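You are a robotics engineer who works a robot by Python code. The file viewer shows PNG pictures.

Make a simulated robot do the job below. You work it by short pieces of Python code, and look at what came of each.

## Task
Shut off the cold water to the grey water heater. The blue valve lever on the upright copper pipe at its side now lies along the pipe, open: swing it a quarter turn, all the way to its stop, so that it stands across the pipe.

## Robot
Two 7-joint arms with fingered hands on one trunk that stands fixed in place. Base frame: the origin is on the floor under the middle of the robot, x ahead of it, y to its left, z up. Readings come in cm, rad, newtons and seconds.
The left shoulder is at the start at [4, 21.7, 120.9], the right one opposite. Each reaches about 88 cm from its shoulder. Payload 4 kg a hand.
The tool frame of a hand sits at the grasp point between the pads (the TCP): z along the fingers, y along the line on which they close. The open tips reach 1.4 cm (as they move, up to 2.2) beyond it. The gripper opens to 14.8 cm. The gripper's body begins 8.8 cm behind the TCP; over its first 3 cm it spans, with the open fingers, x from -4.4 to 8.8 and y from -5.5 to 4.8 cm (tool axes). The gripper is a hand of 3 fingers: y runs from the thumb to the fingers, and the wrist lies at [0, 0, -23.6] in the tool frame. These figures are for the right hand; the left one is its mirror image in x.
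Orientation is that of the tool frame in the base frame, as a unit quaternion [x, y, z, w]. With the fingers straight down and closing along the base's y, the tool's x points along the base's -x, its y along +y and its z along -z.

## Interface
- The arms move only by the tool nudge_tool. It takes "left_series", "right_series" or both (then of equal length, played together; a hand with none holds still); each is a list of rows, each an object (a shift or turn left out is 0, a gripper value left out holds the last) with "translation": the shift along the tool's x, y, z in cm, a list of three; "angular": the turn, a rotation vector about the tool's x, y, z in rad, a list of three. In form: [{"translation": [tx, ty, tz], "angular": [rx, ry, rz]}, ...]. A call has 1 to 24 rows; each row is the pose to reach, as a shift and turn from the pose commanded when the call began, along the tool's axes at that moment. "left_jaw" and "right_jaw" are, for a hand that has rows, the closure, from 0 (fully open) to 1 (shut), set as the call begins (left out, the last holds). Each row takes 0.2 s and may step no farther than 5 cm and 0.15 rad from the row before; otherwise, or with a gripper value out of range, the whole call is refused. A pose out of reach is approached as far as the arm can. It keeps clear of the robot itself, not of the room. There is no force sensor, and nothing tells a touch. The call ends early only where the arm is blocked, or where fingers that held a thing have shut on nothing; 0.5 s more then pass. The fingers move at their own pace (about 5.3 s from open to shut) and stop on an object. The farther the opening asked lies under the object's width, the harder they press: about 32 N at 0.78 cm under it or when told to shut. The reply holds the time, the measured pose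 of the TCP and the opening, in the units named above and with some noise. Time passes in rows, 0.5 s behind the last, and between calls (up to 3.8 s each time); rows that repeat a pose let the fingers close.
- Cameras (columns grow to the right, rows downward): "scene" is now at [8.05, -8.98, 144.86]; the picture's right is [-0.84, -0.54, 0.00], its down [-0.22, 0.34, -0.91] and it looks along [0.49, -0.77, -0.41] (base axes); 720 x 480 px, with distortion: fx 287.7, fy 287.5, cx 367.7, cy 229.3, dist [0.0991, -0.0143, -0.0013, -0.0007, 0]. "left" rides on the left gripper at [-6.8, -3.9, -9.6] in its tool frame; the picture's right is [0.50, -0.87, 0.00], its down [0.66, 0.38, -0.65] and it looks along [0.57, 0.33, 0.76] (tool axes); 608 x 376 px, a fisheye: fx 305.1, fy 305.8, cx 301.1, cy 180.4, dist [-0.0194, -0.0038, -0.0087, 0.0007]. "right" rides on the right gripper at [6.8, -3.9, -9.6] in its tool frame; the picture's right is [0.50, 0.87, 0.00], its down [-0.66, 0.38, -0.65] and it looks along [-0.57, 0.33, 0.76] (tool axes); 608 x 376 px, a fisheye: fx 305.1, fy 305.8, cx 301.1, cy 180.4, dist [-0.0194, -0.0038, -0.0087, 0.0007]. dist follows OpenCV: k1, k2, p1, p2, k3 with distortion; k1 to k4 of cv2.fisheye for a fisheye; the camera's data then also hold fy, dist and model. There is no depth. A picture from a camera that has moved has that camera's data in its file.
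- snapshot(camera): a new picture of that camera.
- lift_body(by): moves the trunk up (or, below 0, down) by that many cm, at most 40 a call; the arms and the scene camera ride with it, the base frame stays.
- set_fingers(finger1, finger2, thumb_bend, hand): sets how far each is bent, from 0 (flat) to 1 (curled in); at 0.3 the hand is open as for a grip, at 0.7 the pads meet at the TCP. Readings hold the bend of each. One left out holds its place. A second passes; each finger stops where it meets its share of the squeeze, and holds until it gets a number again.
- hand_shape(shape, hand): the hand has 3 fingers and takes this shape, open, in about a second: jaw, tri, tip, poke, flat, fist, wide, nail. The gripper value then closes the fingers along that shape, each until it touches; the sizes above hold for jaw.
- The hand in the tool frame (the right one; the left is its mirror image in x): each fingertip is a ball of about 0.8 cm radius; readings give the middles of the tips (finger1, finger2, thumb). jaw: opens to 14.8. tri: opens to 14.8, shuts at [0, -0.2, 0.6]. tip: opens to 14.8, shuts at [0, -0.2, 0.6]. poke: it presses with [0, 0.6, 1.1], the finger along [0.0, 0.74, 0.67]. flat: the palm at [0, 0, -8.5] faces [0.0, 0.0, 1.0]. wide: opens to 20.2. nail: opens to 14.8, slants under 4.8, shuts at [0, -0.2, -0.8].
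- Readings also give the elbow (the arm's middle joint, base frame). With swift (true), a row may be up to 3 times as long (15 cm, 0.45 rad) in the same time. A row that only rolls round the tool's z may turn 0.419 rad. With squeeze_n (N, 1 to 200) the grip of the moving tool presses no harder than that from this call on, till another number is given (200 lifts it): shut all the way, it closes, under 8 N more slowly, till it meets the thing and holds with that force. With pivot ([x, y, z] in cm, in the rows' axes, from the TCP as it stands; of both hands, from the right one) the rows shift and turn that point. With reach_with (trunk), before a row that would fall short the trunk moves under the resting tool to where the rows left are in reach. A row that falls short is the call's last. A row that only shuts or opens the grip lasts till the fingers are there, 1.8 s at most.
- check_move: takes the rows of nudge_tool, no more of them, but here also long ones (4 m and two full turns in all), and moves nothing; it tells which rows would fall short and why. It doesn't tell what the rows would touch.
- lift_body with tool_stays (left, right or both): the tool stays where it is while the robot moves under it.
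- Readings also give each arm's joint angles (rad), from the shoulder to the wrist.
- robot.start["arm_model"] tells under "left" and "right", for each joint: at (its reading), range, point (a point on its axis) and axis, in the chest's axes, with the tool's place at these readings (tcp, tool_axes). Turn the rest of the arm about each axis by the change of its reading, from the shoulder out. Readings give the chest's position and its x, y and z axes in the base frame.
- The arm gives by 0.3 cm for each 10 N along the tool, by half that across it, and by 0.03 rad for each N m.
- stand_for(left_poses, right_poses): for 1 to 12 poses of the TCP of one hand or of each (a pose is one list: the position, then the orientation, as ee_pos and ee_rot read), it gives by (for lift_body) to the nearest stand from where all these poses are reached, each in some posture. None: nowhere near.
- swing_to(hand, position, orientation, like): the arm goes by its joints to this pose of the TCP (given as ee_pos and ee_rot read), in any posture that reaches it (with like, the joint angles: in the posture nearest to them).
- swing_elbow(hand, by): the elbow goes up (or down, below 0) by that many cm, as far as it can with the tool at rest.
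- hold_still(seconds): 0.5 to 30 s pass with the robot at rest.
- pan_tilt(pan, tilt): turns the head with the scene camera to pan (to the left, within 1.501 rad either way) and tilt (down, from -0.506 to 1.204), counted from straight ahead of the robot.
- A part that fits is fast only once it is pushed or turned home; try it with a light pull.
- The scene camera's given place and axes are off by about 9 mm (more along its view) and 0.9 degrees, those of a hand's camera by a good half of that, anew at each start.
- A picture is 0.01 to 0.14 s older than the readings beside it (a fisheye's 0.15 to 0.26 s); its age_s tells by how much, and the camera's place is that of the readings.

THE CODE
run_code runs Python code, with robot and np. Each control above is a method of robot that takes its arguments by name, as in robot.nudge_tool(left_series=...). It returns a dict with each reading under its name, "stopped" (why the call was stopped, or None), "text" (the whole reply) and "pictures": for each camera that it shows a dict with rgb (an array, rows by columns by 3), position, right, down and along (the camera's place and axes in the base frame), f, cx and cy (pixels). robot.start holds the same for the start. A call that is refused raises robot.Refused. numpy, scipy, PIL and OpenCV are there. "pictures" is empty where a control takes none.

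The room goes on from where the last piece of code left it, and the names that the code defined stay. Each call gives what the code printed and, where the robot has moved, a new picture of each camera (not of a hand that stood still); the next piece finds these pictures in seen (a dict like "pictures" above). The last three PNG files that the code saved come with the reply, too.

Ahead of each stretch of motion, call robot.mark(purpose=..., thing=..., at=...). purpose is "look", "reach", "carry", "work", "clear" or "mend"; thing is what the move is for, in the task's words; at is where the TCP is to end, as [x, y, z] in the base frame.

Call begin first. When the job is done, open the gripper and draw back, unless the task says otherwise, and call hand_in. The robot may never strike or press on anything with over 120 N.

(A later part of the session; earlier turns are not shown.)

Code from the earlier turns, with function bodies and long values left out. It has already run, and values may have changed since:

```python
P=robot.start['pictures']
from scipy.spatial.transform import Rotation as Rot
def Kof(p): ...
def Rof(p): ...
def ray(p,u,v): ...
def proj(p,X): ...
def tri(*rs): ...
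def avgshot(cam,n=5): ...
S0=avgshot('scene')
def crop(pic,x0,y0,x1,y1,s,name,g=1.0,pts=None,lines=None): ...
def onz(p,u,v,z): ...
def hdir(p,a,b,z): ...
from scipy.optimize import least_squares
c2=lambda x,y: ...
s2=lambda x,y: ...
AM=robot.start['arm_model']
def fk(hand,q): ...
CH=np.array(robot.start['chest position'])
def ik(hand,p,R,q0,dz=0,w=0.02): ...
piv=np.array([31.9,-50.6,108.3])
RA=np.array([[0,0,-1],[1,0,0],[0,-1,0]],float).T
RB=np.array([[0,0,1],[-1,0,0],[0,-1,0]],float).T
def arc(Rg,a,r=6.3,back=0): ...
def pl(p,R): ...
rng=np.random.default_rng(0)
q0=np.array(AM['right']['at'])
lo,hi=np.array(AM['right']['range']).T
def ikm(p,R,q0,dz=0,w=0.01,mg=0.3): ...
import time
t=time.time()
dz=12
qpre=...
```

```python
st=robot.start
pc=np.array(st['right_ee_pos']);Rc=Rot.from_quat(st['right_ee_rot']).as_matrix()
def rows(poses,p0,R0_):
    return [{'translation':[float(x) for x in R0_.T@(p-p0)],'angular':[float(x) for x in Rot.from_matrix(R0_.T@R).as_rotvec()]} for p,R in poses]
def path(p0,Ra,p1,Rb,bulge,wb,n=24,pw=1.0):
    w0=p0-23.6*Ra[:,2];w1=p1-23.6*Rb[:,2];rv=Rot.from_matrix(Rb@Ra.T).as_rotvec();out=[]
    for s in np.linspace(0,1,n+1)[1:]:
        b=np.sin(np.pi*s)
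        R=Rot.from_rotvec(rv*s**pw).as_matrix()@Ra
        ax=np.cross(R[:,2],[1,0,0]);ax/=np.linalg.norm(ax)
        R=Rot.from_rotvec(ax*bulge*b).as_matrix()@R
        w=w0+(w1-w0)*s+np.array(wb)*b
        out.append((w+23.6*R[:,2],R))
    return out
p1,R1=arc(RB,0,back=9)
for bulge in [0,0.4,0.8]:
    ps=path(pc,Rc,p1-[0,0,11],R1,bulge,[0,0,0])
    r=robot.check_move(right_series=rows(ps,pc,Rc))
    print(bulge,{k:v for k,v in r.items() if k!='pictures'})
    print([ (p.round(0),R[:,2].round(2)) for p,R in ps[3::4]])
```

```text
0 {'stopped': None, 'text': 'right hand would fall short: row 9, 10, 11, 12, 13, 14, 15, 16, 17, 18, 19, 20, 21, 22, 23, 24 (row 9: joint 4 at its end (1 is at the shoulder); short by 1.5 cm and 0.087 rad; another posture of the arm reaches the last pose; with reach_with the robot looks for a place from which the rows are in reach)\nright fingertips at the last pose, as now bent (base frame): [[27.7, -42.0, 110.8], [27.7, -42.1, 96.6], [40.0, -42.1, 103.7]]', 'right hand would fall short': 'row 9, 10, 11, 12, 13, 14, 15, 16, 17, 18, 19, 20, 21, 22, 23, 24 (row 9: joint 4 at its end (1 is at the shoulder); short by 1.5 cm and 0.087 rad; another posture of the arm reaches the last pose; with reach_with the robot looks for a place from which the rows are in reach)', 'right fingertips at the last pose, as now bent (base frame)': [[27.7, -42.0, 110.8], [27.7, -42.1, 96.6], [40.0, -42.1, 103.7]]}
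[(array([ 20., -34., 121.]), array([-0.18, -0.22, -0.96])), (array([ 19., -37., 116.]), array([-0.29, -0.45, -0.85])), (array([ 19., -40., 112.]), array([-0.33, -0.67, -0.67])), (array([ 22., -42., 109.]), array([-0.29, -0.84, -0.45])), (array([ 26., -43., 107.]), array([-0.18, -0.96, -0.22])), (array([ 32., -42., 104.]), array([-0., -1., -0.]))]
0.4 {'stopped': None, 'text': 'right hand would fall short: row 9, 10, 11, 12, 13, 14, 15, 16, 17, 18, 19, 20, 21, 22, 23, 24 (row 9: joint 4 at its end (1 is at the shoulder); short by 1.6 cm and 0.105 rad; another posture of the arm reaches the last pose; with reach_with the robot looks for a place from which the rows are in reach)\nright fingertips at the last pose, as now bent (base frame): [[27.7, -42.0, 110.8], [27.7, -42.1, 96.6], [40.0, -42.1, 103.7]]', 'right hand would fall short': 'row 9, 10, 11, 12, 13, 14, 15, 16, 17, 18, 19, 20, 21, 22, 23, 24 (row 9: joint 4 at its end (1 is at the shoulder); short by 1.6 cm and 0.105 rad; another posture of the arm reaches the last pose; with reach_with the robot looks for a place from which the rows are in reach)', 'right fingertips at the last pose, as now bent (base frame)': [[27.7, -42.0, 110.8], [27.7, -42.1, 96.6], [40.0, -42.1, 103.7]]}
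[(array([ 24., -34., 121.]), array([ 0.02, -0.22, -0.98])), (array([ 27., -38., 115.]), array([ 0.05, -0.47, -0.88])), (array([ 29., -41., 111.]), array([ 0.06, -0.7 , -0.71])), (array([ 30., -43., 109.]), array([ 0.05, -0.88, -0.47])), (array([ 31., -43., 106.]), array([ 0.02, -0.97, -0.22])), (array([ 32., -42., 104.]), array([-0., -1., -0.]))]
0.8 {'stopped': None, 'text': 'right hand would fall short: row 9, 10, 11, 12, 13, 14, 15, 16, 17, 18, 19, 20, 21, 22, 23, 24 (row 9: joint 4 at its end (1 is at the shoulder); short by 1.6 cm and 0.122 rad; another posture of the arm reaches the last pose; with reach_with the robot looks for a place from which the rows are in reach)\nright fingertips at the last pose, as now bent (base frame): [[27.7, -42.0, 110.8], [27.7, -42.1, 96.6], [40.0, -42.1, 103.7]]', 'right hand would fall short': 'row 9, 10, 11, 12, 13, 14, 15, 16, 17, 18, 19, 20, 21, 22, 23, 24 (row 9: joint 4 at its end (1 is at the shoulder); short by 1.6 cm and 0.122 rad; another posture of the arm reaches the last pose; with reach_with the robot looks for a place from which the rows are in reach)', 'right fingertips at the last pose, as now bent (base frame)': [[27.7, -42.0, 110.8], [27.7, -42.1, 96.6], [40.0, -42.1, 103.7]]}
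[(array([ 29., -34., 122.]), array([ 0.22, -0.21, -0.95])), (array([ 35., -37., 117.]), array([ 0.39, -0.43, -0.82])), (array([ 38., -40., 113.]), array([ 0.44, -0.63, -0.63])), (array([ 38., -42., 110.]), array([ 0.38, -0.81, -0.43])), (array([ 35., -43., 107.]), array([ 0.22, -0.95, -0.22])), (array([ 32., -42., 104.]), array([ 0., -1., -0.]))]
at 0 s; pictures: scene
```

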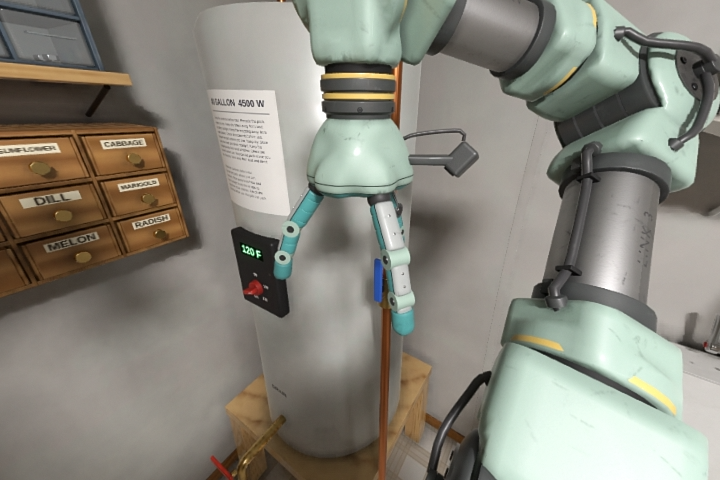

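```python
for wb in [[10,0,0],[13,0,0]]:
  for pw in [1.0,1.6,2.2]:
    for bulge in [0,0.5,0.9]:
        ps=path(pc,Rc,p1-[0,0,11],R1,bulge,wb,pw=pw)
        r=robot.check_move(right_series=rows(ps,pc,Rc))
        print(wb,pw,bulge,r['text'].split('\n')[0][:260])
```

```text
[10, 0, 0] 1.0 0 right hand would fall short: row 20, 21, 22, 23, 24 (row 20: joint 2, 6 at its end (1 is at the shoulder); short by 0.8 cm and 0.087 rad; another posture of the arm reaches the last pose; with reach_with the robot looks for a place from which the rows are in r
[10, 0, 0] 1.0 0.5 right hand would fall short: row 19, 20, 21, 22, 23, 24 (row 19: joint 2, 5 at its end (1 is at the shoulder); short by 1.1 cm and 0.105 rad; another posture of the arm reaches the last pose; with reach_with the robot looks for a place from which the rows are 
[10, 0, 0] 1.0 0.9 right hand would fall short: row 17, 18, 19, 20, 21, 22, 23, 24 (row 17: joint 2, 5 at its end (1 is at the shoulder); short by 1.3 cm and 0.105 rad; another posture of the arm reaches the last pose; with reach_with the robot looks for a place from which the r
[10, 0, 0] 1.6 0 right hand would fall short: row 21, 22, 23, 24 (row 21: joint 1, 2 at its end (1 is at the shoulder); short by 0.4 cm and 0.122 rad; another posture of the arm reaches the last pose; with reach_with the robot looks for a place from which the rows are in reach
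[10, 0, 0] 1.6 0.5 right hand would fall short: row 21, 22, 23, 24 (row 21: joint 1, 2, 5 at its end (1 is at the shoulder); short by 1.0 cm and 0.14 rad; another posture of the arm reaches the last pose; with reach_with the robot looks for a place from which the rows are in rea
[10, 0, 0] 1.6 0.9 right hand would fall short: row 19, 20, 21, 22, 23, 24 (row 19: joint 2, 5 at its end (1 is at the shoulder); short by 0.5 cm and 0.052 rad; another posture of the arm reaches the last pose; with reach_with the robot looks for a place from which the rows are 
[10, 0, 0] 2.2 0 right hand would fall short: row 21, 22, 23, 24 (row 21: joint 1, 2 at its end (1 is at the shoulder); short by 0.9 cm and 0.157 rad; another posture of the arm reaches the last pose; with reach_with the robot looks for a place from which the rows are in reach
[10, 0, 0] 2.2 0.5 right hand would fall short: row 21, 22, 23, 24 (row 21: joint 1, 2 at its end (1 is at the shoulder); short by 1.2 cm and 0.157 rad; another posture of the arm reaches the last pose; with reach_with the robot looks for a place from which the rows are in reach
[10, 0, 0] 2.2 0.9 right hand would fall short: row 21, 22, 23, 24 (row 21: joint 1, 2, 5 at its end (1 is at the shoulder); short by 1.8 cm and 0.157 rad; another posture of the arm reaches the last pose; with reach_with the robot looks for a place from which the rows are in re
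[13, 0, 0] 1.0 0 right hand would fall short: row 20, 21, 22, 23, 24 (row 20: joint 2, 6 at its end (1 is at the shoulder); short by 0.9 cm and 0.105 rad; another posture of the arm reaches the last pose; with reach_with the robot looks for a place from which the rows are in r
[13, 0, 0] 1.0 0.5 right hand would fall short: row 19, 20, 21, 22, 23, 24 (row 19: joint 2, 5 at its end (1 is at the shoulder); short by 1.5 cm and 0.122 rad; another posture of the arm reaches the last pose; with reach_with the robot looks for a place from which the rows are 
[13, 0, 0] 1.0 0.9 right hand would fall short: row 17, 18, 19, 20, 21, 22, 23, 24 (row 17: joint 2, 5 at its end (1 is at the shoulder); short by 1.4 cm and 0.105 rad; another posture of the arm reaches the last pose; with reach_with the robot looks for a place from which the r
[13, 0, 0] 1.6 0 right hand would fall short: row 21, 22, 23, 24 (row 21: joint 1, 2 at its end (1 is at the shoulder); short by 0.3 cm and 0.122 rad; another posture of the arm reaches the last pose; with reach_with the robot looks for a place from which the rows are in reach
[13, 0, 0] 1.6 0.5 right hand would fall short: row 20, 21, 22, 23, 24 (row 20: joint 1, 2, 5 at its end (1 is at the shoulder); short by 0.3 cm and 0.035 rad; another posture of the arm reaches the last pose; with reach_with the robot looks for a place from which the rows are i
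[13, 0, 0] 1.6 0.9 right hand would fall short: row 19, 20, 21, 22, 23, 24 (row 19: joint 2, 5 at its end (1 is at the shoulder); short by 0.6 cm and 0.052 rad; another posture of the arm reaches the last pose; with reach_with the robot looks for a place from which the rows are 
[13, 0, 0] 2.2 0 right hand would fall short: row 21, 22, 23, 24 (row 21: joint 1, 2 at its end (1 is at the shoulder); short by 0.9 cm and 0.175 rad; another posture of the arm reaches the last pose; with reach_with the robot looks for a place from which the rows are in reach
[13, 0, 0] 2.2 0.5 right hand would fall short: row 21, 22, 23, 24 (row 21: joint 1, 2 at its end (1 is at the shoulder); short by 1.5 cm and 0.157 rad; another posture of the arm reaches the last pose; with reach_with the robot looks for a place from which the rows are in reach
[13, 0, 0] 2.2 0.9 right hand would fall short: row 21, 22, 23, 24 (row 21: joint 1, 2, 5 at its end (1 is at the shoulder); short by 2.4 cm and 0.192 rad; another posture of the arm reaches the last pose; with reach_with the robot looks for a place from which the rows are in re
at 0 s; pictures: scene
```

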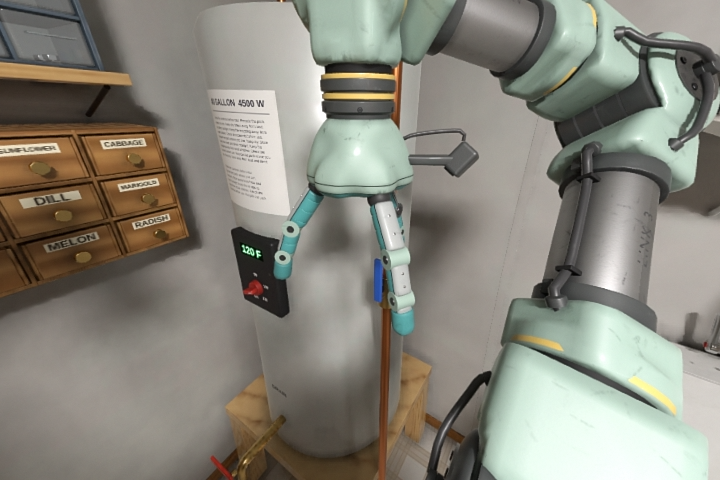

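```python
L0=P['left']
crop(L0,400,0,608,376,3,'l.png',0.7)
crop(S0,620,80,720,480,3,'s.png',0.7)
for uv in [(440,30),(505,8)]: print('leg',onz(L0,*uv,0))
for uv in [(492,72),(565,42),(515,220),(545,122)]: print('top',onz(L0,*uv,85),onz(L0,*uv,60))
for uv in [(682,346),(719,356),(712,350)]: print('sink s',onz(S0,*uv,88))
dz=11
HP=np.array([[7.1,4.1,.6],[-7.1,4.1,.6],[0,-8.2,.6],[9,-5.2,-11],[0,0,-11],[0,0,-23.6]]);HR=np.array([1.2,1.2,1.2,3,5.5,6.5])
def clear(q):
    p,R,pts=fk('right',q);o=CH+[0,0,dz];p=p+o;pts=pts+o
    X=np.vstack([p+HP@R.T,pts[3],pts[4],(pts[4]+pts[5])/2]);r=np.r_[HR,8,7,6]
    dp=(np.linalg.norm(X[:,:2]-[31.8,-54.4],axis=1)-r-1.1).min()
    dl=(np.linalg.norm(X-np.c_[np.full(len(X),31.9),np.full(len(X),-50.6),np.clip(X[:,2],107,117)],axis=1)-r-1).min()
    dh=(np.linalg.norm(X-np.c_[np.full(len(X),38.4),np.full(len(X),-1),np.clip(X[:,2],133+dz,160+dz)],axis=1)-r-9).min()
    db=(np.linalg.norm(X[:6,:2],axis=1)-r[:6]-18).min()
    return p,R,min(dp,dl),dh,db,pts
qpre,_,_=ikm(p1,R1,np.array([0.117,0.114,-0.235,2.265,0.666,2.304,-1.652]),dz)
def cost(qm):
    qs=[q0+(qm-q0)*s for s in np.linspace(0,1,11)]+[qm+(qpre-qm)*s for s in np.linspace(0,1,7)[1:]]
    C=[clear(q) for q in qs];res=[]
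    for a,b in zip(C[:-1],C[1:]):
        res+=list((b[0]-a[0])/5)+list(Rot.from_matrix(a[1].T@b[1]).as_rotvec()/0.2)+list((b[5][5]-a[5][5])/10)
        res+=[max(0,9-b[2]) if b is not C[-1] else 0,max(0,8-b[3]),max(0,6-b[4])]
    return np.r_[res,10*np.maximum(0,0.25-(hi-qm)),10*np.maximum(0,0.25-(qm-lo)),10*max(0,qm[1]-0.75)]
best=None
for k in range(6):
    r=least_squares(cost,np.clip(q0+(qpre-q0)*0.7+rng.normal(0,.5,7),lo+.1,hi-.1),bounds=(lo,hi),max_nfev=40)
    print(r.cost,r.x)
    if best is None or r.cost<best.cost: best=r
qm=best.x
for q in [q0+(qm-q0)*s for s in np.linspace(0,1,11)]+[qm+(qpre-qm)*s for s in np.linspace(0,1,7)[1:]]:
    p,R,a,b,c,pts=clear(q);print(p.round(1),R[:,2].round(2),R[:,0].round(2),round(a,1),round(b,1),round(c,1),pts[3].round(0),pts[5].round(0))
```

```text
leg [ -9.965 -49.952   0.   ]
leg [-10.79  -91.926   0.   ]
top [ 10.645 -31.347  85.   ] [ -5.303 -43.655  60.   ]
top [ 10.794 -55.963  85.   ] [ -5.085 -79.66   60.   ]
top [-46.438 -35.041  85.   ] [-88.795 -49.059  60.   ]
top [ -9.602 -46.13   85.   ] [-34.918 -65.278  60.   ]
sink s [-24.83  -99.297  88.   ]
sink s [-30.633 -99.89   88.   ]
sink s [ -29.975 -101.539   88.   ]
88.00979347265405 [ 0.379  1.061 -1.404  2.513  0.259  2.016 -0.204]
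61.112772187850354 [-0.032  0.915  0.424  2.513  0.084  1.098  0.499]
92.8232927698067 [ 0.074  0.043 -0.383  2.513  0.661  1.041  0.102]
88.00761803749802 [ 0.382  1.066 -1.413  2.513  0.252  2.035 -0.235]
61.196317000930435 [-0.044  0.927  0.364  2.513  0.015  1.218  0.393]
51.28731217402627 [ 0.325 -0.18   1.213  2.513 -0.452  0.9    1.379]
[ 21.9 -31.  140. ] [ 0.01 -0.   -1.  ] [-1.    0.   -0.01] 15.6 17.7 11.5 [  4. -50. 155.] [ 22. -31. 164.]
[ 22.3 -29.9 138.5] [ 0.09  0.28 -0.96] [-0.98 -0.16 -0.14] 13.0 15.9 11.5 [  4. -55. 148.] [ 20. -36. 161.]
[ 22.3 -28.4 138. ] [ 0.15  0.54 -0.83] [-0.91 -0.25 -0.32] 10.9 14.6 11.0 [  5. -58. 140.] [ 19. -41. 157.]
[ 21.8 -27.  138.4] [ 0.17  0.77 -0.62] [-0.81 -0.24 -0.53] 9.2 14.8 10.2 [  6. -58. 131.] [ 18. -45. 153.]
[ 21.  -26.2 139.7] [ 0.17  0.92 -0.34] [-0.69 -0.14 -0.71] 8.5 16.8 9.2 [  8. -57. 123.] [ 17. -48. 148.]
[ 19.6 -26.3 141.3] [ 0.13  0.99 -0.03] [-0.56  0.05 -0.83] 8.4 19.1 8.5 [  9. -54. 115.] [ 17. -50. 142.]
[ 18.  -27.4 142.8] [0.06 0.96 0.28] [-0.44  0.28 -0.85] 8.4 18.6 8.3 [ 11. -49. 109.] [ 16. -50. 136.]
[ 16.2 -29.6 143.7] [-0.02  0.82  0.57] [-0.34  0.53 -0.78] 8.6 20.1 8.8 [ 13. -42. 103.] [ 17. -49. 130.]
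[ 14.4 -32.6 143.5] [-0.1   0.6   0.79] [-0.27  0.75 -0.6 ] 9.2 23.0 10.1 [ 15. -35. 100.] [ 17. -47. 125.]
[ 12.9 -35.9 142.1] [-0.18  0.32  0.93] [-0.24  0.91 -0.35] 9.3 26.4 12.1 [ 16. -27.  98.] [ 17. -43. 120.]
[ 11.9 -39.  139.3] [-0.23 -0.    0.97] [-0.24  0.97 -0.05] 11.2 26.1 12.7 [ 17. -18.  98.] [ 17. -39. 116.]
[ 10.5 -35.7 138.4] [-0.47  0.1   0.88] [-0.16  0.97 -0.19] 8.8 23.6 11.0 [ 16. -19.  98.] [ 22. -38. 118.]
[  9.1 -36.  135.6] [-0.7  -0.01  0.72] [-0.13  0.98 -0.12] 8.8 22.4 10.9 [ 16. -21.  97.] [ 26. -36. 119.]
[ 10.2 -39.1 131.8] [-0.79 -0.29  0.54] [-0.25  0.96  0.15] 11.1 22.7 12.6 [ 15. -22.  97.] [ 29. -32. 119.]
[ 15.1 -42.9 127.3] [-0.68 -0.63  0.38] [-0.41  0.75  0.51] 11.9 22.4 16.4 [ 14. -23.  97.] [ 31. -28. 118.]
[ 23.2 -44.4 121.7] [-0.38 -0.9   0.21] [-0.38  0.36  0.85] 5.4 20.0 15.2 [ 13. -24.  97.] [ 32. -23. 117.]
[ 31.9 -41.6 114.6] [-0. -1.  0.] [-0.  0.  1.] 7.1 19.1 12.1 [ 12. -25.  96.] [ 32. -18. 115.]
at 0 s; pictures: l.png, s.png
```

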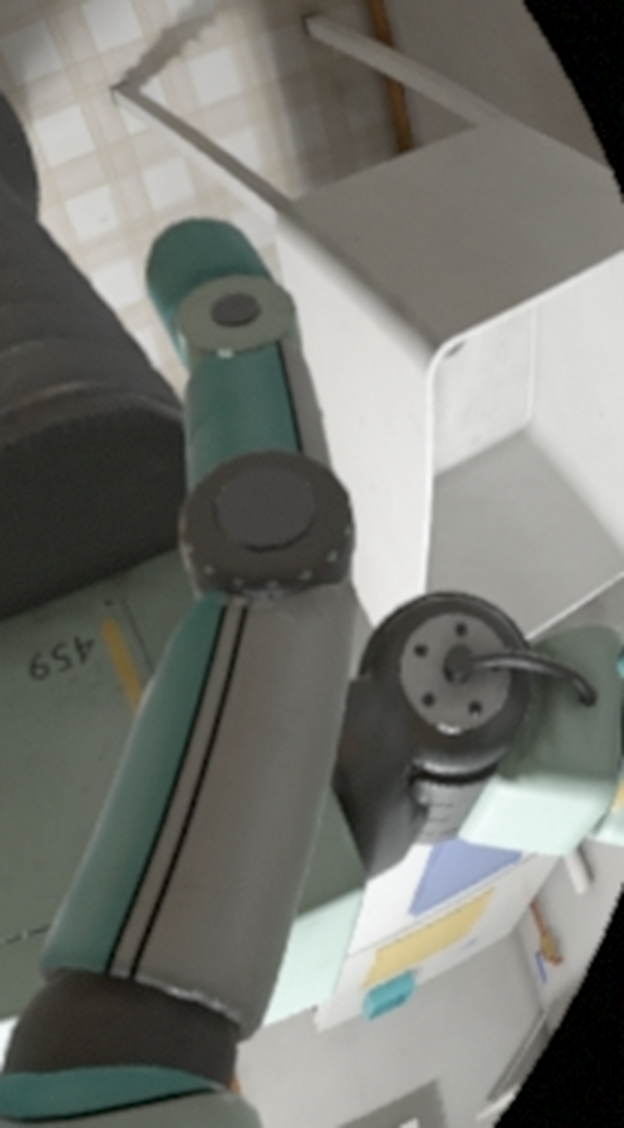

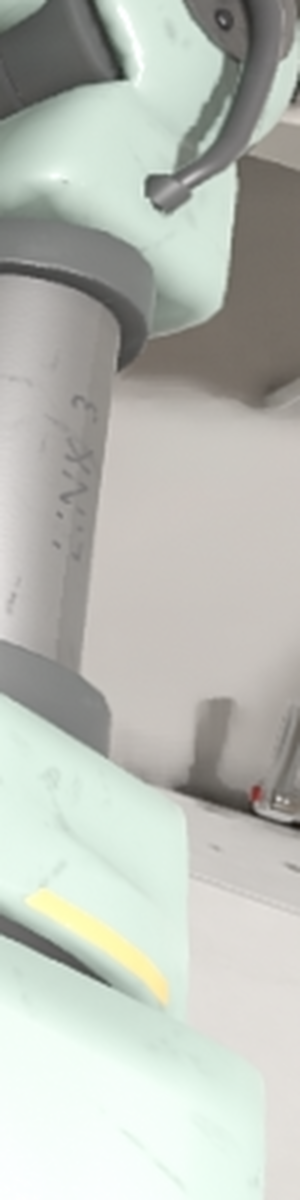

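```python
SH=np.array(AM['right']['point'][1])
def swv(pts):
    a=pts[5]-SH;a/=np.linalg.norm(a);e=pts[3]-SH;e-=a*(e@a)
    d=np.array([0,0,-1.]);d-=a*(d@a);d/=np.linalg.norm(d);o=np.cross(d,a)
    return np.arctan2(e@o,e@d)
def iks(p,R,q_,sw,dz):
    def f(q):
        a,B,pts=fk('right',q)
        return np.r_[(a+CH+[0,0,dz]-p)/2,Rot.from_matrix(R.T@B).as_rotvec()*10,0.01*(q-q_),1*(swv(pts)-sw)]
    r=least_squares(f,np.clip(q_,lo+1e-3,hi-1e-3),bounds=(lo,hi),max_nfev=60)
    return r.x,np.linalg.norm(np.r_[r.fun[:6],r.fun[-1]])
print(swv(fk('right',q0)[2]),swv(fk('right',qpre)[2]))
for bulge,pw in [(0.4,1.0),(0.4,1.4)]:
    ps=path(pc+[0,0,dz],Rc,p1,R1,bulge,[8,0,0],pw=pw)
    q=q0.copy();print(bulge,pw)
    for i,(p,R) in enumerate(ps[:19]):
        q,e,m=ik('right',p,R,q,dz)
        if i%2==1 and i>6:
            s0=swv(fk('right',q)[2]);qq=q.copy();mx=0;mm=9
            for sw in np.linspace(s0,0.35,12):
                qq,e2=iks(p,R,qq,sw,dz);mx=max(mx,e2);mm=min(mm,(qq-lo).min(),(hi-qq).min())
            print(i+1,p.round(0),R[:,2].round(2),'q',q.round(2),'sw',round(s0,2),'->',qq.round(2),round(mx,2),round(mm,2),'clr',np.round(clear(q)[2:5],0))
def cost2(x):
    W=[q0]+list(x.reshape(-1,7))+[qpre]
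    qs=[q0]
    for a,b in zip(W[:-1],W[1:]): qs+=[a+(b-a)*s for s in np.linspace(0,1,9)[1:]]
    C=[clear(q) for q in qs];res=[]
    for a,b in zip(C[:-1],C[1:]):
        res+=list((b[0]-a[0])/5)+list(Rot.from_matrix(a[1].T@b[1]).as_rotvec()/0.2)+list((b[5][5]-a[5][5])/10)
        res+=[max(0,7-b[2]),max(0,6-b[3]),max(0,6-b[4])]
    return np.r_[res,10*np.maximum(0,0.2-(hi-x.reshape(-1,7))).ravel(),10*np.maximum(0,0.2-(x.reshape(-1,7)-lo)).ravel()]
best=None
for k in range(8):
    r=least_squares(cost2,np.clip(np.array([-.3,1.2,-.3,2.2,-.5,1.,0])+rng.normal(0,.4,7),lo+.1,hi-.1),bounds=(lo,hi),max_nfev=40)
    print(r.cost,r.x)
    if best is None or r.cost<best.cost: best=r
qm=best.x
for q in [q0+(qm-q0)*s for s in np.linspace(0,1,7)]+[qm+(qpre-qm)*s for s in np.linspace(0,1,7)[1:]]:
    p,R,a,b,c,pts=clear(q);print(p.round(1),R[:,2].round(2),R[:,0].round(2),round(a,1),round(b,1),round(c,1),pts[3].round(0),pts[5].round(0))
```

```text
1.6227674788984148 0.16102487467895998
0.4 1.0
8 [ 34. -38. 126.] [ 0.05 -0.47 -0.88] q [-0.34  2.34  0.54  2.31 -1.87  1.88  1.49] sw 2.14 -> [-0.92  2.07  1.37  2.31 -2.63  2.86  0.93] 1.24 0.0 clr [ 8. 11. 18.]
10 [ 35. -40. 124.] [ 0.06 -0.59 -0.8 ] q [-0.44  2.43  0.48  2.32 -2.    1.84  1.44] sw 2.27 -> [-0.95  2.12  1.23  2.32 -2.79  2.86  0.78] 1.36 0.0 clr [ 7. 10. 18.]
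12 [ 37. -41. 122.] [ 0.06 -0.7  -0.71] q [-0.54  2.53  0.41  2.33 -2.11  1.83  1.41] sw 2.41 -> [-0.94  2.19  1.05  2.33 -2.86  2.81  0.72] 1.5 0.0 clr [ 7.  9. 18.]
14 [ 37. -42. 121.] [ 0.06 -0.8  -0.59] q [-0.68  2.57  0.43  2.33 -2.28  1.98  1.29] sw 2.44 -> [-0.93  2.29  0.85  2.33 -2.86  2.72  0.73] 1.68 0.0 clr [ 6.  9. 18.]
16 [ 37. -43. 120.] [ 0.05 -0.88 -0.47] q [-0.84  2.57  0.48  2.34 -2.51  2.26  1.1 ] sw 2.41 -> [-0.95  2.41  0.7   2.33 -2.86  2.68  0.73] 1.84 0.0 clr [ 5. 10. 18.]
18 [ 36. -43. 119.] [ 0.04 -0.94 -0.34] q [-1.    2.57  0.54  2.34 -2.8   2.61  0.82] sw 2.37 -> [-1.01  2.53  0.59  2.34 -2.86  2.69  0.73] 1.98 0.0 clr [ 5. 11. 17.]
0.4 1.4
8 [ 35. -34. 125.] [ 0.13 -0.29 -0.95] q [-0.39  2.29  0.64  2.31 -1.77  1.71  1.8 ] sw 2.05 -> [-1.15  2.07  1.66  2.31 -2.44  2.65  1.37] 1.1 0.0 clr [ 7. 11. 18.]
10 [ 37. -35. 122.] [ 0.11 -0.41 -0.91] q [-0.49  2.37  0.57  2.32 -1.89  1.67  1.76] sw 2.18 -> [-1.15  2.1   1.49  2.32 -2.56  2.63  1.26] 1.22 0.0 clr [ 6. 10. 18.]
12 [ 37. -37. 119.] [ 0.08 -0.53 -0.84] q [-0.58  2.46  0.49  2.33 -2.    1.67  1.71] sw 2.31 -> [-1.15  2.14  1.32  2.33 -2.71  2.68  1.1 ] 1.34 0.0 clr [ 5.  9. 18.]
14 [ 37. -39. 117.] [ 0.05 -0.67 -0.74] q [-0.68  2.57  0.43  2.33 -2.09  1.71  1.64] sw 2.44 -> [-1.15  2.2   1.15  2.33 -2.86  2.75  0.92] 1.47 0.0 clr [ 6.  9. 18.]
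16 [ 36. -41. 116.] [ 0.01 -0.79 -0.62] q [-0.84  2.57  0.48  2.34 -2.29  1.99  1.44] sw 2.41 -> [-1.1   2.31  0.91  2.34 -2.86  2.72  0.89] 1.66 0.0 clr [ 5. 10. 18.]
18 [ 35. -42. 116.] [-0.01 -0.88 -0.47] q [-1.    2.57  0.54  2.34 -2.54  2.34  1.18] sw 2.37 -> [-1.1   2.44  0.73  2.34 -2.86  2.72  0.84] 1.84 0.0 clr [ 5. 11. 17.]
35.97629025106448 [-0.118  1.117  0.436  2.468 -0.145  0.71   0.437]
35.97834100053892 [-0.113  1.114  0.427  2.469 -0.14   0.708  0.422]
37.3202001119982 [-0.063  1.036  0.297  2.476 -0.102  1.296  0.559]
37.059797885466345 [-0.119  0.936  0.246  2.502  0.148  1.051  0.422]
35.98748678288574 [-0.114  1.112  0.427  2.47  -0.131  0.667  0.506]
35.98112179656481 [-0.106  1.108  0.415  2.47  -0.138  0.686  0.46 ]
35.98293149838321 [-0.111  1.112  0.423  2.469 -0.137  0.71   0.403]
37.08999566557592 [-0.124  0.957  0.247  2.495  0.156  1.033  0.424]
[ 21.9 -31.  140. ] [ 0.01 -0.   -1.  ] [-1.    0.   -0.01] 15.6 17.7 11.5 [  4. -50. 155.] [ 22. -31. 164.]
[ 22.6 -28.3 136.4] [-0.04  0.3  -0.95] [-0.93 -0.35 -0.07] 11.6 14.2 11.5 [  5. -54. 149.] [ 24. -35. 159.]
[ 22.7 -24.6 134.6] [-0.09  0.6  -0.8 ] [-0.78 -0.54 -0.31] 8.6 11.7 10.3 [  6. -57. 143.] [ 25. -39. 153.]
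[ 22.7 -21.1 135.2] [-0.12  0.84 -0.53] [-0.63 -0.48 -0.61] 6.9 10.9 8.2 [  6. -58. 137.] [ 26. -41. 148.]
[ 23.1 -18.9 137.4] [-0.11  0.98 -0.19] [-0.5  -0.22 -0.84] 6.3 11.7 6.3 [  6. -58. 130.] [ 26. -42. 142.]
[ 24.5 -18.6 140.1] [-0.04  0.98  0.17] [-0.4   0.14 -0.9 ] 6.5 8.6 5.8 [  6. -57. 123.] [ 25. -42. 136.]
[ 26.9 -20.2 142. ] [0.1  0.88 0.47] [-0.31  0.48 -0.82] 7.8 8.8 7.4 [  5. -55. 117.] [ 25. -41. 131.]
[ 22.9 -23.2 142.7] [-0.11  0.72  0.69] [-0.26  0.65 -0.72] 7.3 11.0 6.5 [  5. -52. 111.] [ 26. -40. 126.]
[ 20.  -28.7 142.7] [-0.29  0.39  0.87] [-0.22  0.86 -0.46] 7.1 16.9 8.5 [  6. -48. 106.] [ 27. -38. 122.]
[ 19.2 -35.7 140.3] [-0.39 -0.05  0.92] [-0.22  0.98 -0.04] 9.1 17.7 13.5 [  7. -43. 102.] [ 28. -34. 119.]
[ 21.1 -41.9 134.2] [-0.37 -0.52  0.77] [-0.23  0.86  0.46] 10.4 19.8 17.6 [  9. -37.  99.] [ 30. -30. 116.]
[ 25.7 -44.7 125. ] [-0.23 -0.87  0.44] [-0.18  0.48  0.86] 6.1 22.5 14.8 [ 10. -31.  97.] [ 31. -24. 115.]
[ 31.9 -41.6 114.6] [-0. -1.  0.] [-0.  0.  1.] 7.1 19.1 12.1 [ 12. -25.  96.] [ 32. -18. 115.]
at 0 s; pictures: none, as the robot has not moved
```

```python
p1,R1=arc(RA,0,back=9)
q=np.array([0.13,-0.03,0.0,2.276,-1.0,-1.9,-0.3])
for a,b in [(0,9),(0,0),(.4,0),(.8,0),(1.2,0),(1.62,0),(1.6,8)]:
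    q,e,m=ikm(*arc(RA,a,back=b),q,dz)
    if b==9: qpre=q.copy()
    print('  ',a,b,q,round(e,3),round(m,2),fk('right',q)[2][3]+CH+[0,0,dz])
def show(W,n=7):
    for a_,b_ in zip(W[:-1],W[1:]):
        for s in np.linspace(0,1,n)[1:]:
            p,R,a,b,c,pts=clear(a_+(b_-a_)*s);print(p.round(1),R[:,2].round(2),R[:,0].round(2),round(a,1),round(b,1),round(c,1),pts[3].round(0),pts[5].round(0))
        print('-')
show([q0,qpre],11)
best=None
for k in range(6):
    r=least_squares(cost2,np.clip(np.array([-.5,1.6,.3,2.3,-1.5,0.,1])+rng.normal(0,.4,7),lo+.1,hi-.1),bounds=(lo,hi),max_nfev=40)
    print(r.cost,r.x)
    if best is None or r.cost<best.cost: best=r
qm=best.x
show([q0,qm,qpre])
r=least_squares(cost2,np.r_[q0+(qm-q0)*.7,qm+(qpre-qm)*.3],bounds=(np.r_[lo,lo],np.r_[hi,hi]),max_nfev=60)
print(r.cost*1.5,r.x.reshape(2,7));W3=[q0]+list(r.x.reshape(2,7))+[qpre];show(W3,5)
```

```text
0 9 [ 0.12   0.026 -0.162  2.285 -0.93  -2.118 -0.113] 0.0 0.23 [ 11.351 -22.174  96.126]
   0 0 [ 0.099  0.18   0.063  2.276 -0.724 -2.012 -0.139] 0.0 0.24 [ 10.566 -28.435  96.61 ]
   0.4 0 [ 0.034  0.119  0.123  2.341 -0.786 -1.905  0.198] 0.001 0.17 [  8.232 -26.404  95.927]
   0.8 0 [-0.039  0.049  0.182  2.37  -0.849 -1.786  0.581] 0.001 0.14 [  5.569 -24.037  95.478]
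   1.2 0 [-0.106 -0.005  0.221  2.356 -0.901 -1.695  1.022] 0.001 0.16 [  3.083 -22.196  95.379]
   1.62 0 [-0.161 -0.005  0.212  2.298 -0.917 -1.692  1.554] 0.0 0.22 [  1.091 -22.186  95.48 ]
   1.6 8 [-0.168  0.022 -0.123  2.314 -0.939 -2.066  1.718] 0.0 0.2 [  0.866 -22.167  95.498]
[ 29.8 -30.7 137.3] [ 0.26  0.29 -0.92] [-0.89 -0.29 -0.34] 10.6 14.1 17.2 [  5. -55. 148.] [ 24. -37. 159.]
[ 36.7 -29.1 137. ] [ 0.47  0.56 -0.68] [-0.6  -0.35 -0.71] 6.0 12.1 22.0 [  6. -57. 140.] [ 26. -42. 153.]
[ 42.  -28.4 139. ] [ 0.62  0.72 -0.3 ] [-0.21 -0.22 -0.95] 2.5 12.6 27.0 [  7. -58. 132.] [ 27. -45. 146.]
[ 45.6 -29.9 141.9] [0.71 0.7  0.13] [ 0.19 -0.01 -0.98] 1.0 15.5 29.8 [  8. -57. 124.] [ 29. -46. 139.]
[ 47.3 -34.  143.7] [0.72 0.47 0.51] [ 0.53  0.1  -0.84] 1.8 19.9 29.9 [  9. -55. 117.] [ 30. -45. 132.]
[ 47.2 -39.7 142.6] [0.67 0.1  0.74] [ 0.73  0.05 -0.68] 2.2 24.9 28.0 [ 10. -50. 110.] [ 31. -42. 125.]
[ 45.5 -45.  137.9] [ 0.57 -0.33  0.76] [ 0.77 -0.11 -0.62] 5.1 28.4 24.8 [ 10. -45. 104.] [ 32. -37. 120.]
[ 42.2 -47.8 130.3] [ 0.41 -0.69  0.59] [ 0.64 -0.24 -0.73] 3.1 26.0 20.7 [ 11. -38. 100.] [ 33. -31. 116.]
[ 37.6 -46.7 121.7] [ 0.22 -0.93  0.3 ] [ 0.37 -0.21 -0.91] 0.8 22.9 16.3 [ 11. -30.  97.] [ 32. -25. 115.]
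[ 31.9 -41.6 114.6] [-0. -1.  0.] [ 0. -0. -1.] 7.1 19.1 12.1 [ 11. -22.  96.] [ 32. -18. 115.]
-
29.90956339778919 [ 0.305  1.624 -0.898  2.513 -0.993 -1.178  0.649]
38.74271174045689 [-0.251  0.631 -0.086  2.503 -1.858 -0.546  0.634]
38.561299604335964 [-0.206  0.669  0.003  2.509 -2.106 -0.183  0.797]
38.85749652426233 [-0.239  0.765  0.117  2.513 -2.35   0.044  1.295]
66.59689189760284 [-0.801  0.122  2.104  2.376 -1.208  1.173  1.175]
30.105647636547392 [ 0.298  1.603 -0.88   2.504 -0.985 -1.174  0.521]
[ 30.6 -31.4 134.5] [ 0.23  0.18 -0.96] [-0.91 -0.31 -0.27] 11.2 15.4 18.2 [  4. -53. 152.] [ 25. -36. 157.]
[ 37.3 -29.7 130.5] [ 0.43  0.4  -0.81] [-0.67 -0.46 -0.58] 8.0 13.8 23.1 [  4. -55. 148.] [ 27. -39. 150.]
[ 41.9 -27.5 128.6] [ 0.6   0.58 -0.55] [-0.34 -0.43 -0.83] 6.2 12.6 25.2 [  4. -56. 144.] [ 28. -41. 142.]
[ 44.3 -26.4 128.6] [ 0.73  0.64 -0.22] [ 0.01 -0.33 -0.95] 6.1 12.3 25.1 [  5. -57. 140.] [ 27. -42. 134.]
[ 44.4 -27.7 129.5] [0.83 0.55 0.12] [ 0.31 -0.27 -0.91] 7.6 13.2 23.1 [  5. -58. 136.] [ 25. -41. 127.]
[ 42.1 -30.9 129.9] [0.87 0.32 0.39] [ 0.49 -0.34 -0.8 ] 6.9 15.5 19.6 [  6. -58. 132.] [ 22. -38. 121.]
-
[ 42.9 -31.2 132.7] [0.78 0.14 0.62] [ 0.62 -0.31 -0.72] 7.6 14.9 17.9 [  9. -57. 123.] [ 25. -35. 118.]
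[ 42.6 -33.7 133.9] [ 0.67 -0.13  0.73] [ 0.67 -0.33 -0.67] 7.0 16.9 16.1 [ 11. -53. 115.] [ 27. -31. 117.]
[ 41.3 -37.3 132.6] [ 0.54 -0.45  0.72] [ 0.62 -0.37 -0.69] 7.9 21.0 14.7 [ 12. -47. 107.] [ 29. -27. 116.]
[ 39.2 -40.7 128.5] [ 0.38 -0.73  0.56] [ 0.48 -0.36 -0.8 ] 6.3 21.8 13.6 [ 12. -40. 101.] [ 30. -23. 115.]
[ 36.  -42.5 122.1] [ 0.21 -0.93  0.3 ] [ 0.26 -0.24 -0.93] 5.1 20.2 12.8 [ 12. -31.  98.] [ 31. -21. 115.]
[ 31.9 -41.6 114.6] [-0. -1.  0.] [ 0. -0. -1.] 7.1 19.1 12.1 [ 11. -22.  96.] [ 32. -18. 115.]
-
23.43229423641705 [[ 0.391  2.169 -0.553  2.45  -0.778 -0.106  1.182]
 [ 0.164  0.867 -0.982  2.391 -0.783 -2.017  0.383]]
[ 28.8 -30.5 134.9] [ 0.18  0.15 -0.97] [-0.94 -0.25 -0.21] 12.9 15.0 16.1 [  3. -51. 154.] [ 25. -34. 158.]
[ 34.3 -29.1 131.3] [ 0.37  0.35 -0.86] [-0.8  -0.34 -0.49] 10.5 13.5 19.4 [  2. -52. 153.] [ 26. -37. 152.]
[ 38.7 -29.1 130. ] [ 0.59  0.48 -0.65] [-0.6  -0.27 -0.75] 8.1 13.9 22.8 [  0. -52. 152.] [ 25. -40. 145.]
[ 41.6 -32.4 130.4] [ 0.82  0.43 -0.37] [-0.34 -0.15 -0.93] 7.1 17.5 23.5 [ -1. -53. 151.] [ 22. -43. 139.]
-
[ 45.8 -32.5 129.5] [ 0.91  0.41 -0.  ] [ 0.04 -0.09 -1.  ] 6.7 18.4 24.2 [  4. -57. 140.] [ 24. -42. 130.]
[ 47.  -33.5 127.1] [0.93 0.21 0.3 ] [ 0.32 -0.08 -0.94] 6.8 20.2 21.4 [  7. -58. 129.] [ 25. -38. 120.]
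[ 45.1 -34.1 122.9] [ 0.89 -0.11  0.45] [ 0.42 -0.19 -0.89] 8.6 21.8 15.2 [  9. -55. 117.] [ 24. -32. 112.]
[ 40. -33. 118.] [ 0.78 -0.44  0.45] [ 0.32 -0.34 -0.89] 9.4 22.9 6.8 [ 10. -48. 107.] [ 22. -23. 107.]
-
[ 39.9 -34.5 120.3] [ 0.62 -0.64  0.46] [ 0.33 -0.31 -0.89] 8.6 23.4 7.4 [ 11. -42. 103.] [ 25. -20. 110.]
[ 38.4 -37.2 120.6] [ 0.43 -0.82  0.37] [ 0.27 -0.27 -0.92] 7.1 22.1 8.8 [ 11. -36.  99.] [ 28. -18. 112.]
[ 35.7 -39.9 118.6] [ 0.22 -0.95  0.2 ] [ 0.15 -0.17 -0.97] 6.8 19.8 10.6 [ 11. -29.  97.] [ 30. -17. 114.]
[ 31.9 -41.6 114.6] [-0. -1.  0.] [ 0. -0. -1.] 7.1 19.1 12.1 [ 11. -22.  96.] [ 32. -18. 115.]
-
at 0 s; pictures: none, as the robot has not moved
```

```python
dz=10
HR[-1]=9.0
qpre,e,m=ikm(p1,R1,qpre,dz);print(qpre,e,m)
r=least_squares(cost2,np.r_[W3[1],W3[2]],bounds=(np.r_[lo,lo],np.r_[hi,hi]-0.1),max_nfev=80) if False else least_squares(cost2,np.minimum(np.r_[W3[1],W3[2]],np.r_[hi,hi]-0.12),bounds=(np.r_[lo,lo],np.r_[hi,hi]-0.11),max_nfev=80)
print(r.cost*1.5,r.x.reshape(2,7));W3=[q0]+list(r.x.reshape(2,7))+[qpre];show(W3,7)
```

```text
[ 0.143  0.033 -0.169  2.304 -0.925 -2.131 -0.148] 0.00041775208452731155 0.20901854843592726
35.586546345118556 [[ 0.265  1.907  0.011  2.403 -0.886  0.217  1.282]
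 [ 0.168  0.712 -0.76   2.403 -1.115 -1.538  0.2  ]]
[ 26.3 -30.2 136.5] [ 0.14  0.12 -0.98] [-0.97 -0.19 -0.16] 13.1 15.0 13.2 [  3. -52. 152.] [ 23. -33. 160.]
[ 30.3 -28.4 134.8] [ 0.27  0.27 -0.93] [-0.88 -0.32 -0.35] 11.1 12.1 15.2 [  3. -53. 151.] [ 24. -35. 157.]
[ 33.7 -26.1 134. ] [ 0.38  0.43 -0.82] [-0.75 -0.37 -0.55] 9.5 9.2 16.8 [  3. -54. 149.] [ 25. -36. 153.]
[ 36.6 -23.8 134.5] [ 0.48  0.57 -0.66] [-0.59 -0.35 -0.73] 8.2 7.0 18.0 [  3. -55. 147.] [ 25. -37. 150.]
[ 38.9 -22.1 135.9] [ 0.57  0.68 -0.46] [-0.41 -0.25 -0.88] 7.4 5.9 18.8 [  3. -55. 145.] [ 25. -38. 147.]
[ 40.8 -21.5 138. ] [ 0.65  0.72 -0.23] [-0.21 -0.11 -0.97] 7.0 6.4 19.2 [  4. -56. 144.] [ 25. -39. 143.]
-
[ 43.8 -23.4 137.8] [0.71 0.7  0.05] [ 0.07 -0.   -1.  ] 5.2 9.0 21.2 [  6. -58. 136.] [ 27. -40. 137.]
[ 45.8 -25.3 136.8] [0.75 0.59 0.3 ] [ 0.32  0.07 -0.94] 5.4 11.2 21.3 [  7. -58. 129.] [ 28. -39. 130.]
[ 46.6 -27.  134.7] [0.76 0.41 0.49] [ 0.52  0.06 -0.85] 5.4 12.7 19.6 [  9. -57. 121.] [ 29. -37. 123.]
[ 46.1 -28.2 131.9] [0.76 0.19 0.62] [ 0.63 -0.03 -0.77] 6.7 13.6 16.1 [ 10. -54. 114.] [ 28. -33. 117.]
[ 44.5 -28.5 128.6] [ 0.74 -0.05  0.67] [ 0.66 -0.15 -0.74] 8.4 14.1 11.4 [ 11. -49. 108.] [ 27. -27. 113.]
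[ 41.6 -28.  125.2] [ 0.7  -0.3   0.65] [ 0.58 -0.29 -0.76] 12.7 14.4 5.8 [ 11. -44. 103.] [ 25. -21. 110.]
-
[ 41.2 -31.2 125.6] [ 0.61 -0.49  0.62] [ 0.54 -0.32 -0.78] 13.6 17.1 6.2 [ 11. -41. 101.] [ 27. -20. 111.]
[ 40.2 -34.3 125. ] [ 0.51 -0.66  0.55] [ 0.47 -0.33 -0.82] 10.7 19.2 6.8 [ 12. -37.  99.] [ 28. -19. 112.]
[ 38.7 -37.2 123.5] [ 0.4  -0.8   0.45] [ 0.37 -0.3  -0.88] 8.0 17.8 7.5 [ 12. -34.  97.] [ 29. -18. 113.]
[ 36.8 -39.4 121.1] [ 0.27 -0.91  0.31] [ 0.26 -0.24 -0.94] 6.6 16.8 8.2 [ 12. -30.  96.] [ 30. -18. 114.]
[ 34.5 -41.  118.1] [ 0.14 -0.98  0.16] [ 0.13 -0.14 -0.98] 7.2 16.0 9.0 [ 12. -26.  96.] [ 31. -18. 114.]
[ 31.9 -41.6 114.6] [-0. -1.  0.] [ 0. -0. -1.] 7.1 15.7 9.6 [ 12. -22.  95.] [ 32. -18. 115.]
-
at 0 s; pictures: none, as the robot has not moved
```

```python
Wa=np.array([0.33,2.05,-0.33,2.43,-0.82,0.0,1.2]);Wb=np.array([0.165,0.5,-0.72,2.36,-0.9,-1.85,0.2])
show([q0,Wa,Wb],9)
pb,Rb,_,_,_,_=clear(Wb)
def lin(p0,Ra,p1,Rb,n,ease=False):
    rv=Rot.from_matrix(Rb@Ra.T).as_rotvec();S=np.linspace(0,1,n+1)[1:]
    if ease:S=0.5*S+0.5*(3*S**2-2*S**3)
    return [(p0+(p1-p0)*s,Rot.from_rotvec(rv*s).as_matrix()@Ra) for s in S]
q=Wb.copy()
for p,R in lin(pb,Rb,p1,R1,6)+[arc(RA,a) for a in np.linspace(0,1.62,7)]+[arc(RA,1.6,back=9)]:
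    q,e,m=ik('right',p,R,q,dz);print(q,round(e,3),round(m,2),np.round(clear(q)[2:5],1),clear(q)[5][3])
```

```text
[ 25.5 -30.8 136.6] [ 0.1   0.07 -0.99] [-0.98 -0.15 -0.11] 13.4 16.0 12.9 [  3. -51. 153.] [ 23. -32. 160.]
[ 28.8 -30.  134.5] [ 0.19  0.17 -0.97] [-0.94 -0.26 -0.23] 11.6 14.3 14.8 [  3. -51. 152.] [ 24. -34. 157.]
[ 31.8 -28.8 132.8] [ 0.28  0.28 -0.92] [-0.86 -0.34 -0.37] 10.0 12.8 16.4 [  3. -52. 152.] [ 25. -35. 154.]
[ 34.4 -27.6 131.6] [ 0.37  0.39 -0.84] [-0.77 -0.37 -0.52] 8.5 11.5 17.8 [  2. -53. 151.] [ 26. -37. 151.]
[ 36.8 -26.5 131.1] [ 0.47  0.49 -0.74] [-0.67 -0.35 -0.66] 7.3 10.5 18.9 [  2. -53. 150.] [ 26. -38. 148.]
[ 39.  -26.  131.1] [ 0.57  0.56 -0.61] [-0.54 -0.3  -0.78] 6.4 10.2 19.7 [  2. -54. 149.] [ 26. -39. 145.]
[ 40.8 -26.1 131.6] [ 0.66  0.59 -0.46] [-0.41 -0.23 -0.88] 5.8 10.6 20.2 [  2. -54. 148.] [ 25. -40. 142.]
[ 42.4 -27.1 132.3] [ 0.76  0.57 -0.31] [-0.27 -0.15 -0.95] 5.5 11.9 20.4 [  1. -55. 147.] [ 24. -41. 140.]
-
[ 44.8 -27.1 133. ] [ 0.8   0.59 -0.07] [-0.04 -0.06 -1.  ] 4.5 12.5 21.5 [  4. -57. 141.] [ 26. -41. 135.]
[ 46.6 -27.7 133.2] [0.83 0.53 0.16] [ 0.18  0.02 -0.98] 4.8 13.7 21.5 [  6. -58. 134.] [ 27. -40. 129.]
[ 47.7 -28.9 132.8] [0.84 0.41 0.35] [ 0.36  0.06 -0.93] 4.8 15.0 20.5 [  8. -58. 127.] [ 28. -38. 124.]
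[ 48.1 -30.2 131.5] [0.84 0.23 0.5 ] [ 0.5   0.06 -0.87] 5.2 16.4 18.4 [  9. -56. 120.] [ 28. -36. 120.]
[ 47.7 -31.3 129.4] [0.82 0.02 0.57] [ 0.57  0.02 -0.82] 6.5 17.7 15.5 [ 11. -53. 114.] [ 28. -32. 116.]
[ 46.6 -32.  126.6] [ 0.79 -0.21  0.58] [ 0.58 -0.06 -0.81] 7.9 18.9 12.0 [ 11. -49. 108.] [ 28. -27. 113.]
[ 44.7 -32.  123.3] [ 0.73 -0.43  0.53] [ 0.53 -0.13 -0.84] 11.6 19.8 8.0 [ 12. -44. 103.] [ 27. -22. 111.]
[ 42. -31. 120.] [ 0.66 -0.62  0.42] [ 0.41 -0.17 -0.9 ] 11.9 20.4 4.0 [ 12. -37.  99.] [ 26. -16. 110.]
-
[ 0.141  0.422 -0.66   2.373 -0.875 -1.946  0.142] 0.0 0.14 [10.1 19.3  3.6] [ 11.162 -34.993  97.646]
[ 0.128  0.347 -0.594  2.376 -0.856 -2.034  0.092] 0.0 0.14 [ 8.9 18.2  3.8] [ 10.941 -32.566  96.73 ]
[ 0.124  0.278 -0.519  2.371 -0.839 -2.115  0.05 ] 0.0 0.14 [ 8.3 17.2  4.6] [ 11.009 -30.316  96.109]
[ 0.129  0.216 -0.435  2.357 -0.822 -2.188  0.014] 0.0 0.16 [ 8.4 16.4  5.8] [ 11.352 -28.328  95.746]
[ 0.142  0.163 -0.342  2.335 -0.807 -2.254 -0.017] 0.0 0.18 [ 8.8 15.8  7.5] [ 11.942 -26.665  95.6  ]
[ 0.161  0.12  -0.241  2.304 -0.792 -2.314 -0.042] 0.0 0.21 [ 7.1 15.7  9.6] [ 12.742 -25.373  95.631]
[ 0.117  0.274 -0.007  2.295 -0.596 -2.191 -0.054] 0.0 0.22 [ 1.9 21.  14.8] [ 11.131 -31.577  96.47 ]
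[ 0.071  0.234  0.036  2.344 -0.651 -2.115  0.158] 0.0 0.17 [ 0.9 21.5 13.5] [  9.562 -30.293  95.841]
[ 0.02   0.189  0.078  2.377 -0.704 -2.032  0.391] 0.0 0.14 [ 1.8 22.4 12.4] [  7.738 -28.796  95.266]
[-0.033  0.138  0.118  2.393 -0.757 -1.943  0.644] 0.0 0.12 [ 1.3 23.5 11.4] [  5.815 -27.111  94.82 ]
[-0.082  0.085  0.157  2.389 -0.81  -1.85   0.917] 0.0 0.12 [ 0.5 24.8 10.7] [  4.021 -25.305  94.546]
[-0.12   0.032  0.193  2.365 -0.865 -1.758  1.204] 0.0 0.15 [-0.4 26.1 10.3] [  2.602 -23.479  94.434]
[-0.142 -0.018  0.226  2.325 -0.921 -1.671  1.5  ] 0.0 0.19 [-1.4 27.4 10.2] [  1.75  -21.741  94.431]
[-0.166 -0.169 -0.017  2.338 -1.156 -1.767  1.549] 0.0 0.18 [ 6.2 22.9  4.3] [  1.052 -15.533  94.998]
at 0 s; pictures: none, as the robot has not moved
```

```python
def brief(r):
    print({k:r[k] for k in ['stopped','t','right_ee_pos','right_ee_rot','right_gripper_width','right_joint angles','right_elbow','right_fingertips','chest position'] if k in r})
def swingq(q):
    p,R,*_=clear(q)
    return robot.swing_to(hand='right',position=[float(x) for x in p],orientation=[float(x) for x in Rot.from_matrix(R).as_quat()],like=[float(x) for x in q])
robot.mark(purpose='reach',thing='blue valve lever',at=[float(x) for x in p1])
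r=robot.lift_body(by=10);brief(r)
if not r['stopped']:
    r=swingq(Wa);brief(r)
```

```text
{'stopped': None, 't': 2.0, 'right_ee_pos': [22.39, -31.23, 138.46], 'right_ee_rot': [0.001, 1.0, 0.002, -0.001], 'right_gripper_width': 14.78, 'right_joint angles': [0.113, 2.185, 0.712, 2.124, -1.396, 2.25, 1.642], 'right_elbow': [3.95, -50.25, 153.75], 'right_fingertips': [[7.01, 4.09, 0.63], [-7.17, 4.12, 0.63], [-0.01, -8.19, 0.64]], 'chest position': [0.52, -0.36, 130.9]}
{'stopped': None, 't': 6.6, 'right_ee_pos': [42.3, -27.18, 132.28], 'right_ee_rot': [-0.238, 0.773, 0.199, 0.553], 'right_gripper_width': 14.78, 'right_joint angles': [0.346, 2.066, -0.335, 2.443, -0.806, -0.007, 1.203], 'right_elbow': [1.19, -54.22, 147.51], 'right_fingertips': [[7.01, 4.09, 0.63], [-7.17, 4.12, 0.63], [-0.01, -8.19, 0.64]], 'chest position': [0.48, -0.36, 130.87]}
at 7 s; pictures: scene, right, left
```

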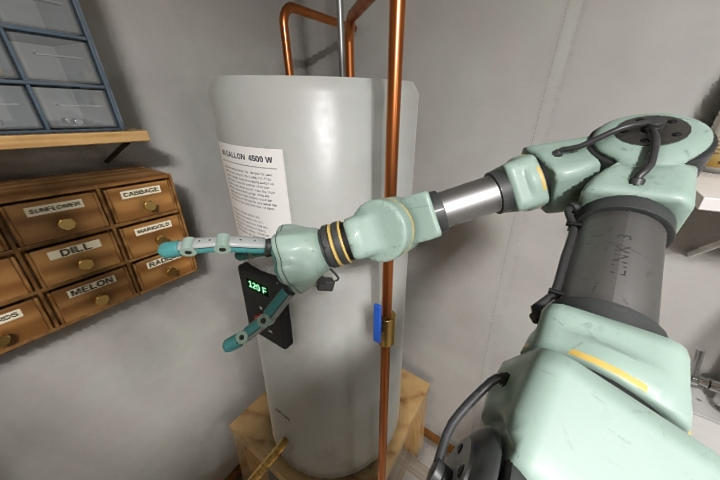

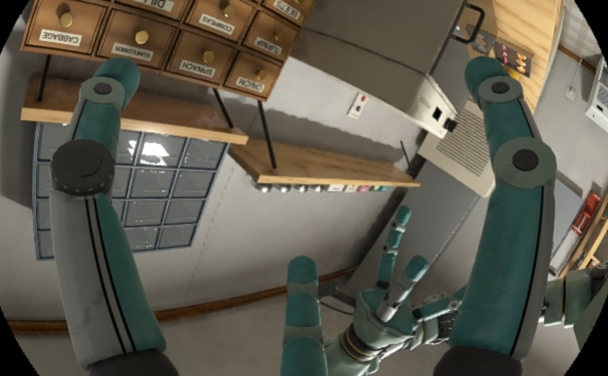

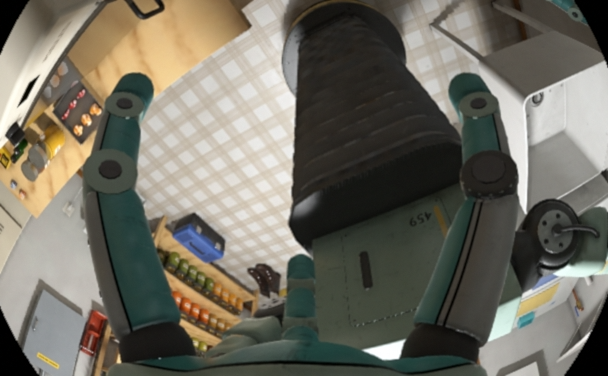

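```python
S1=seen['scene']
r=swingq(Wb);brief(r)
pc=np.array(r['right_ee_pos']);Rc=Rot.from_quat(r['right_ee_rot']).as_matrix()
ps=lin(pc,Rc,p1,R1,6)+[arc(RA,a) for a in np.linspace(0,1.65,7)]+[arc(RA,1.6,back=9)]
print(robot.check_move(right_series=rows(ps,pc,Rc))['text'])
S2=avgshot('scene')
crop(S2,355,290,415,360,12,'s.png',0.7,pts=[piv,piv+[0,0,8.8]])
```

```text
Traceback (most recent call last):
  File "code16", line 3, in <module>
    r=swingq(Wb);brief(r)
  File "code15", line 6, in swingq
    return robot.swing_to(hand='right',position=[float(x) for x in p],orientation=[float(x) for x in Rot.from_matrix(R).as_quat()],like=[float(x) for x in q])
           ~~~~~~~~~~~~~~^^^^^^^^^^^^^^^^^^^^^^^^^^^^^^^^^^^^^^^^^^^^^^^^^^^^^^^^^^^^^^^^^^^^^^^^^^^^^^^^^^^^^^^^^^^^^^^^^^^^^^^^^^^^^^^^^^^^^^^^^^^^^^^^^^^^^
Refused: it found no way there; nothing moved
at 7 s; pictures: scene
```

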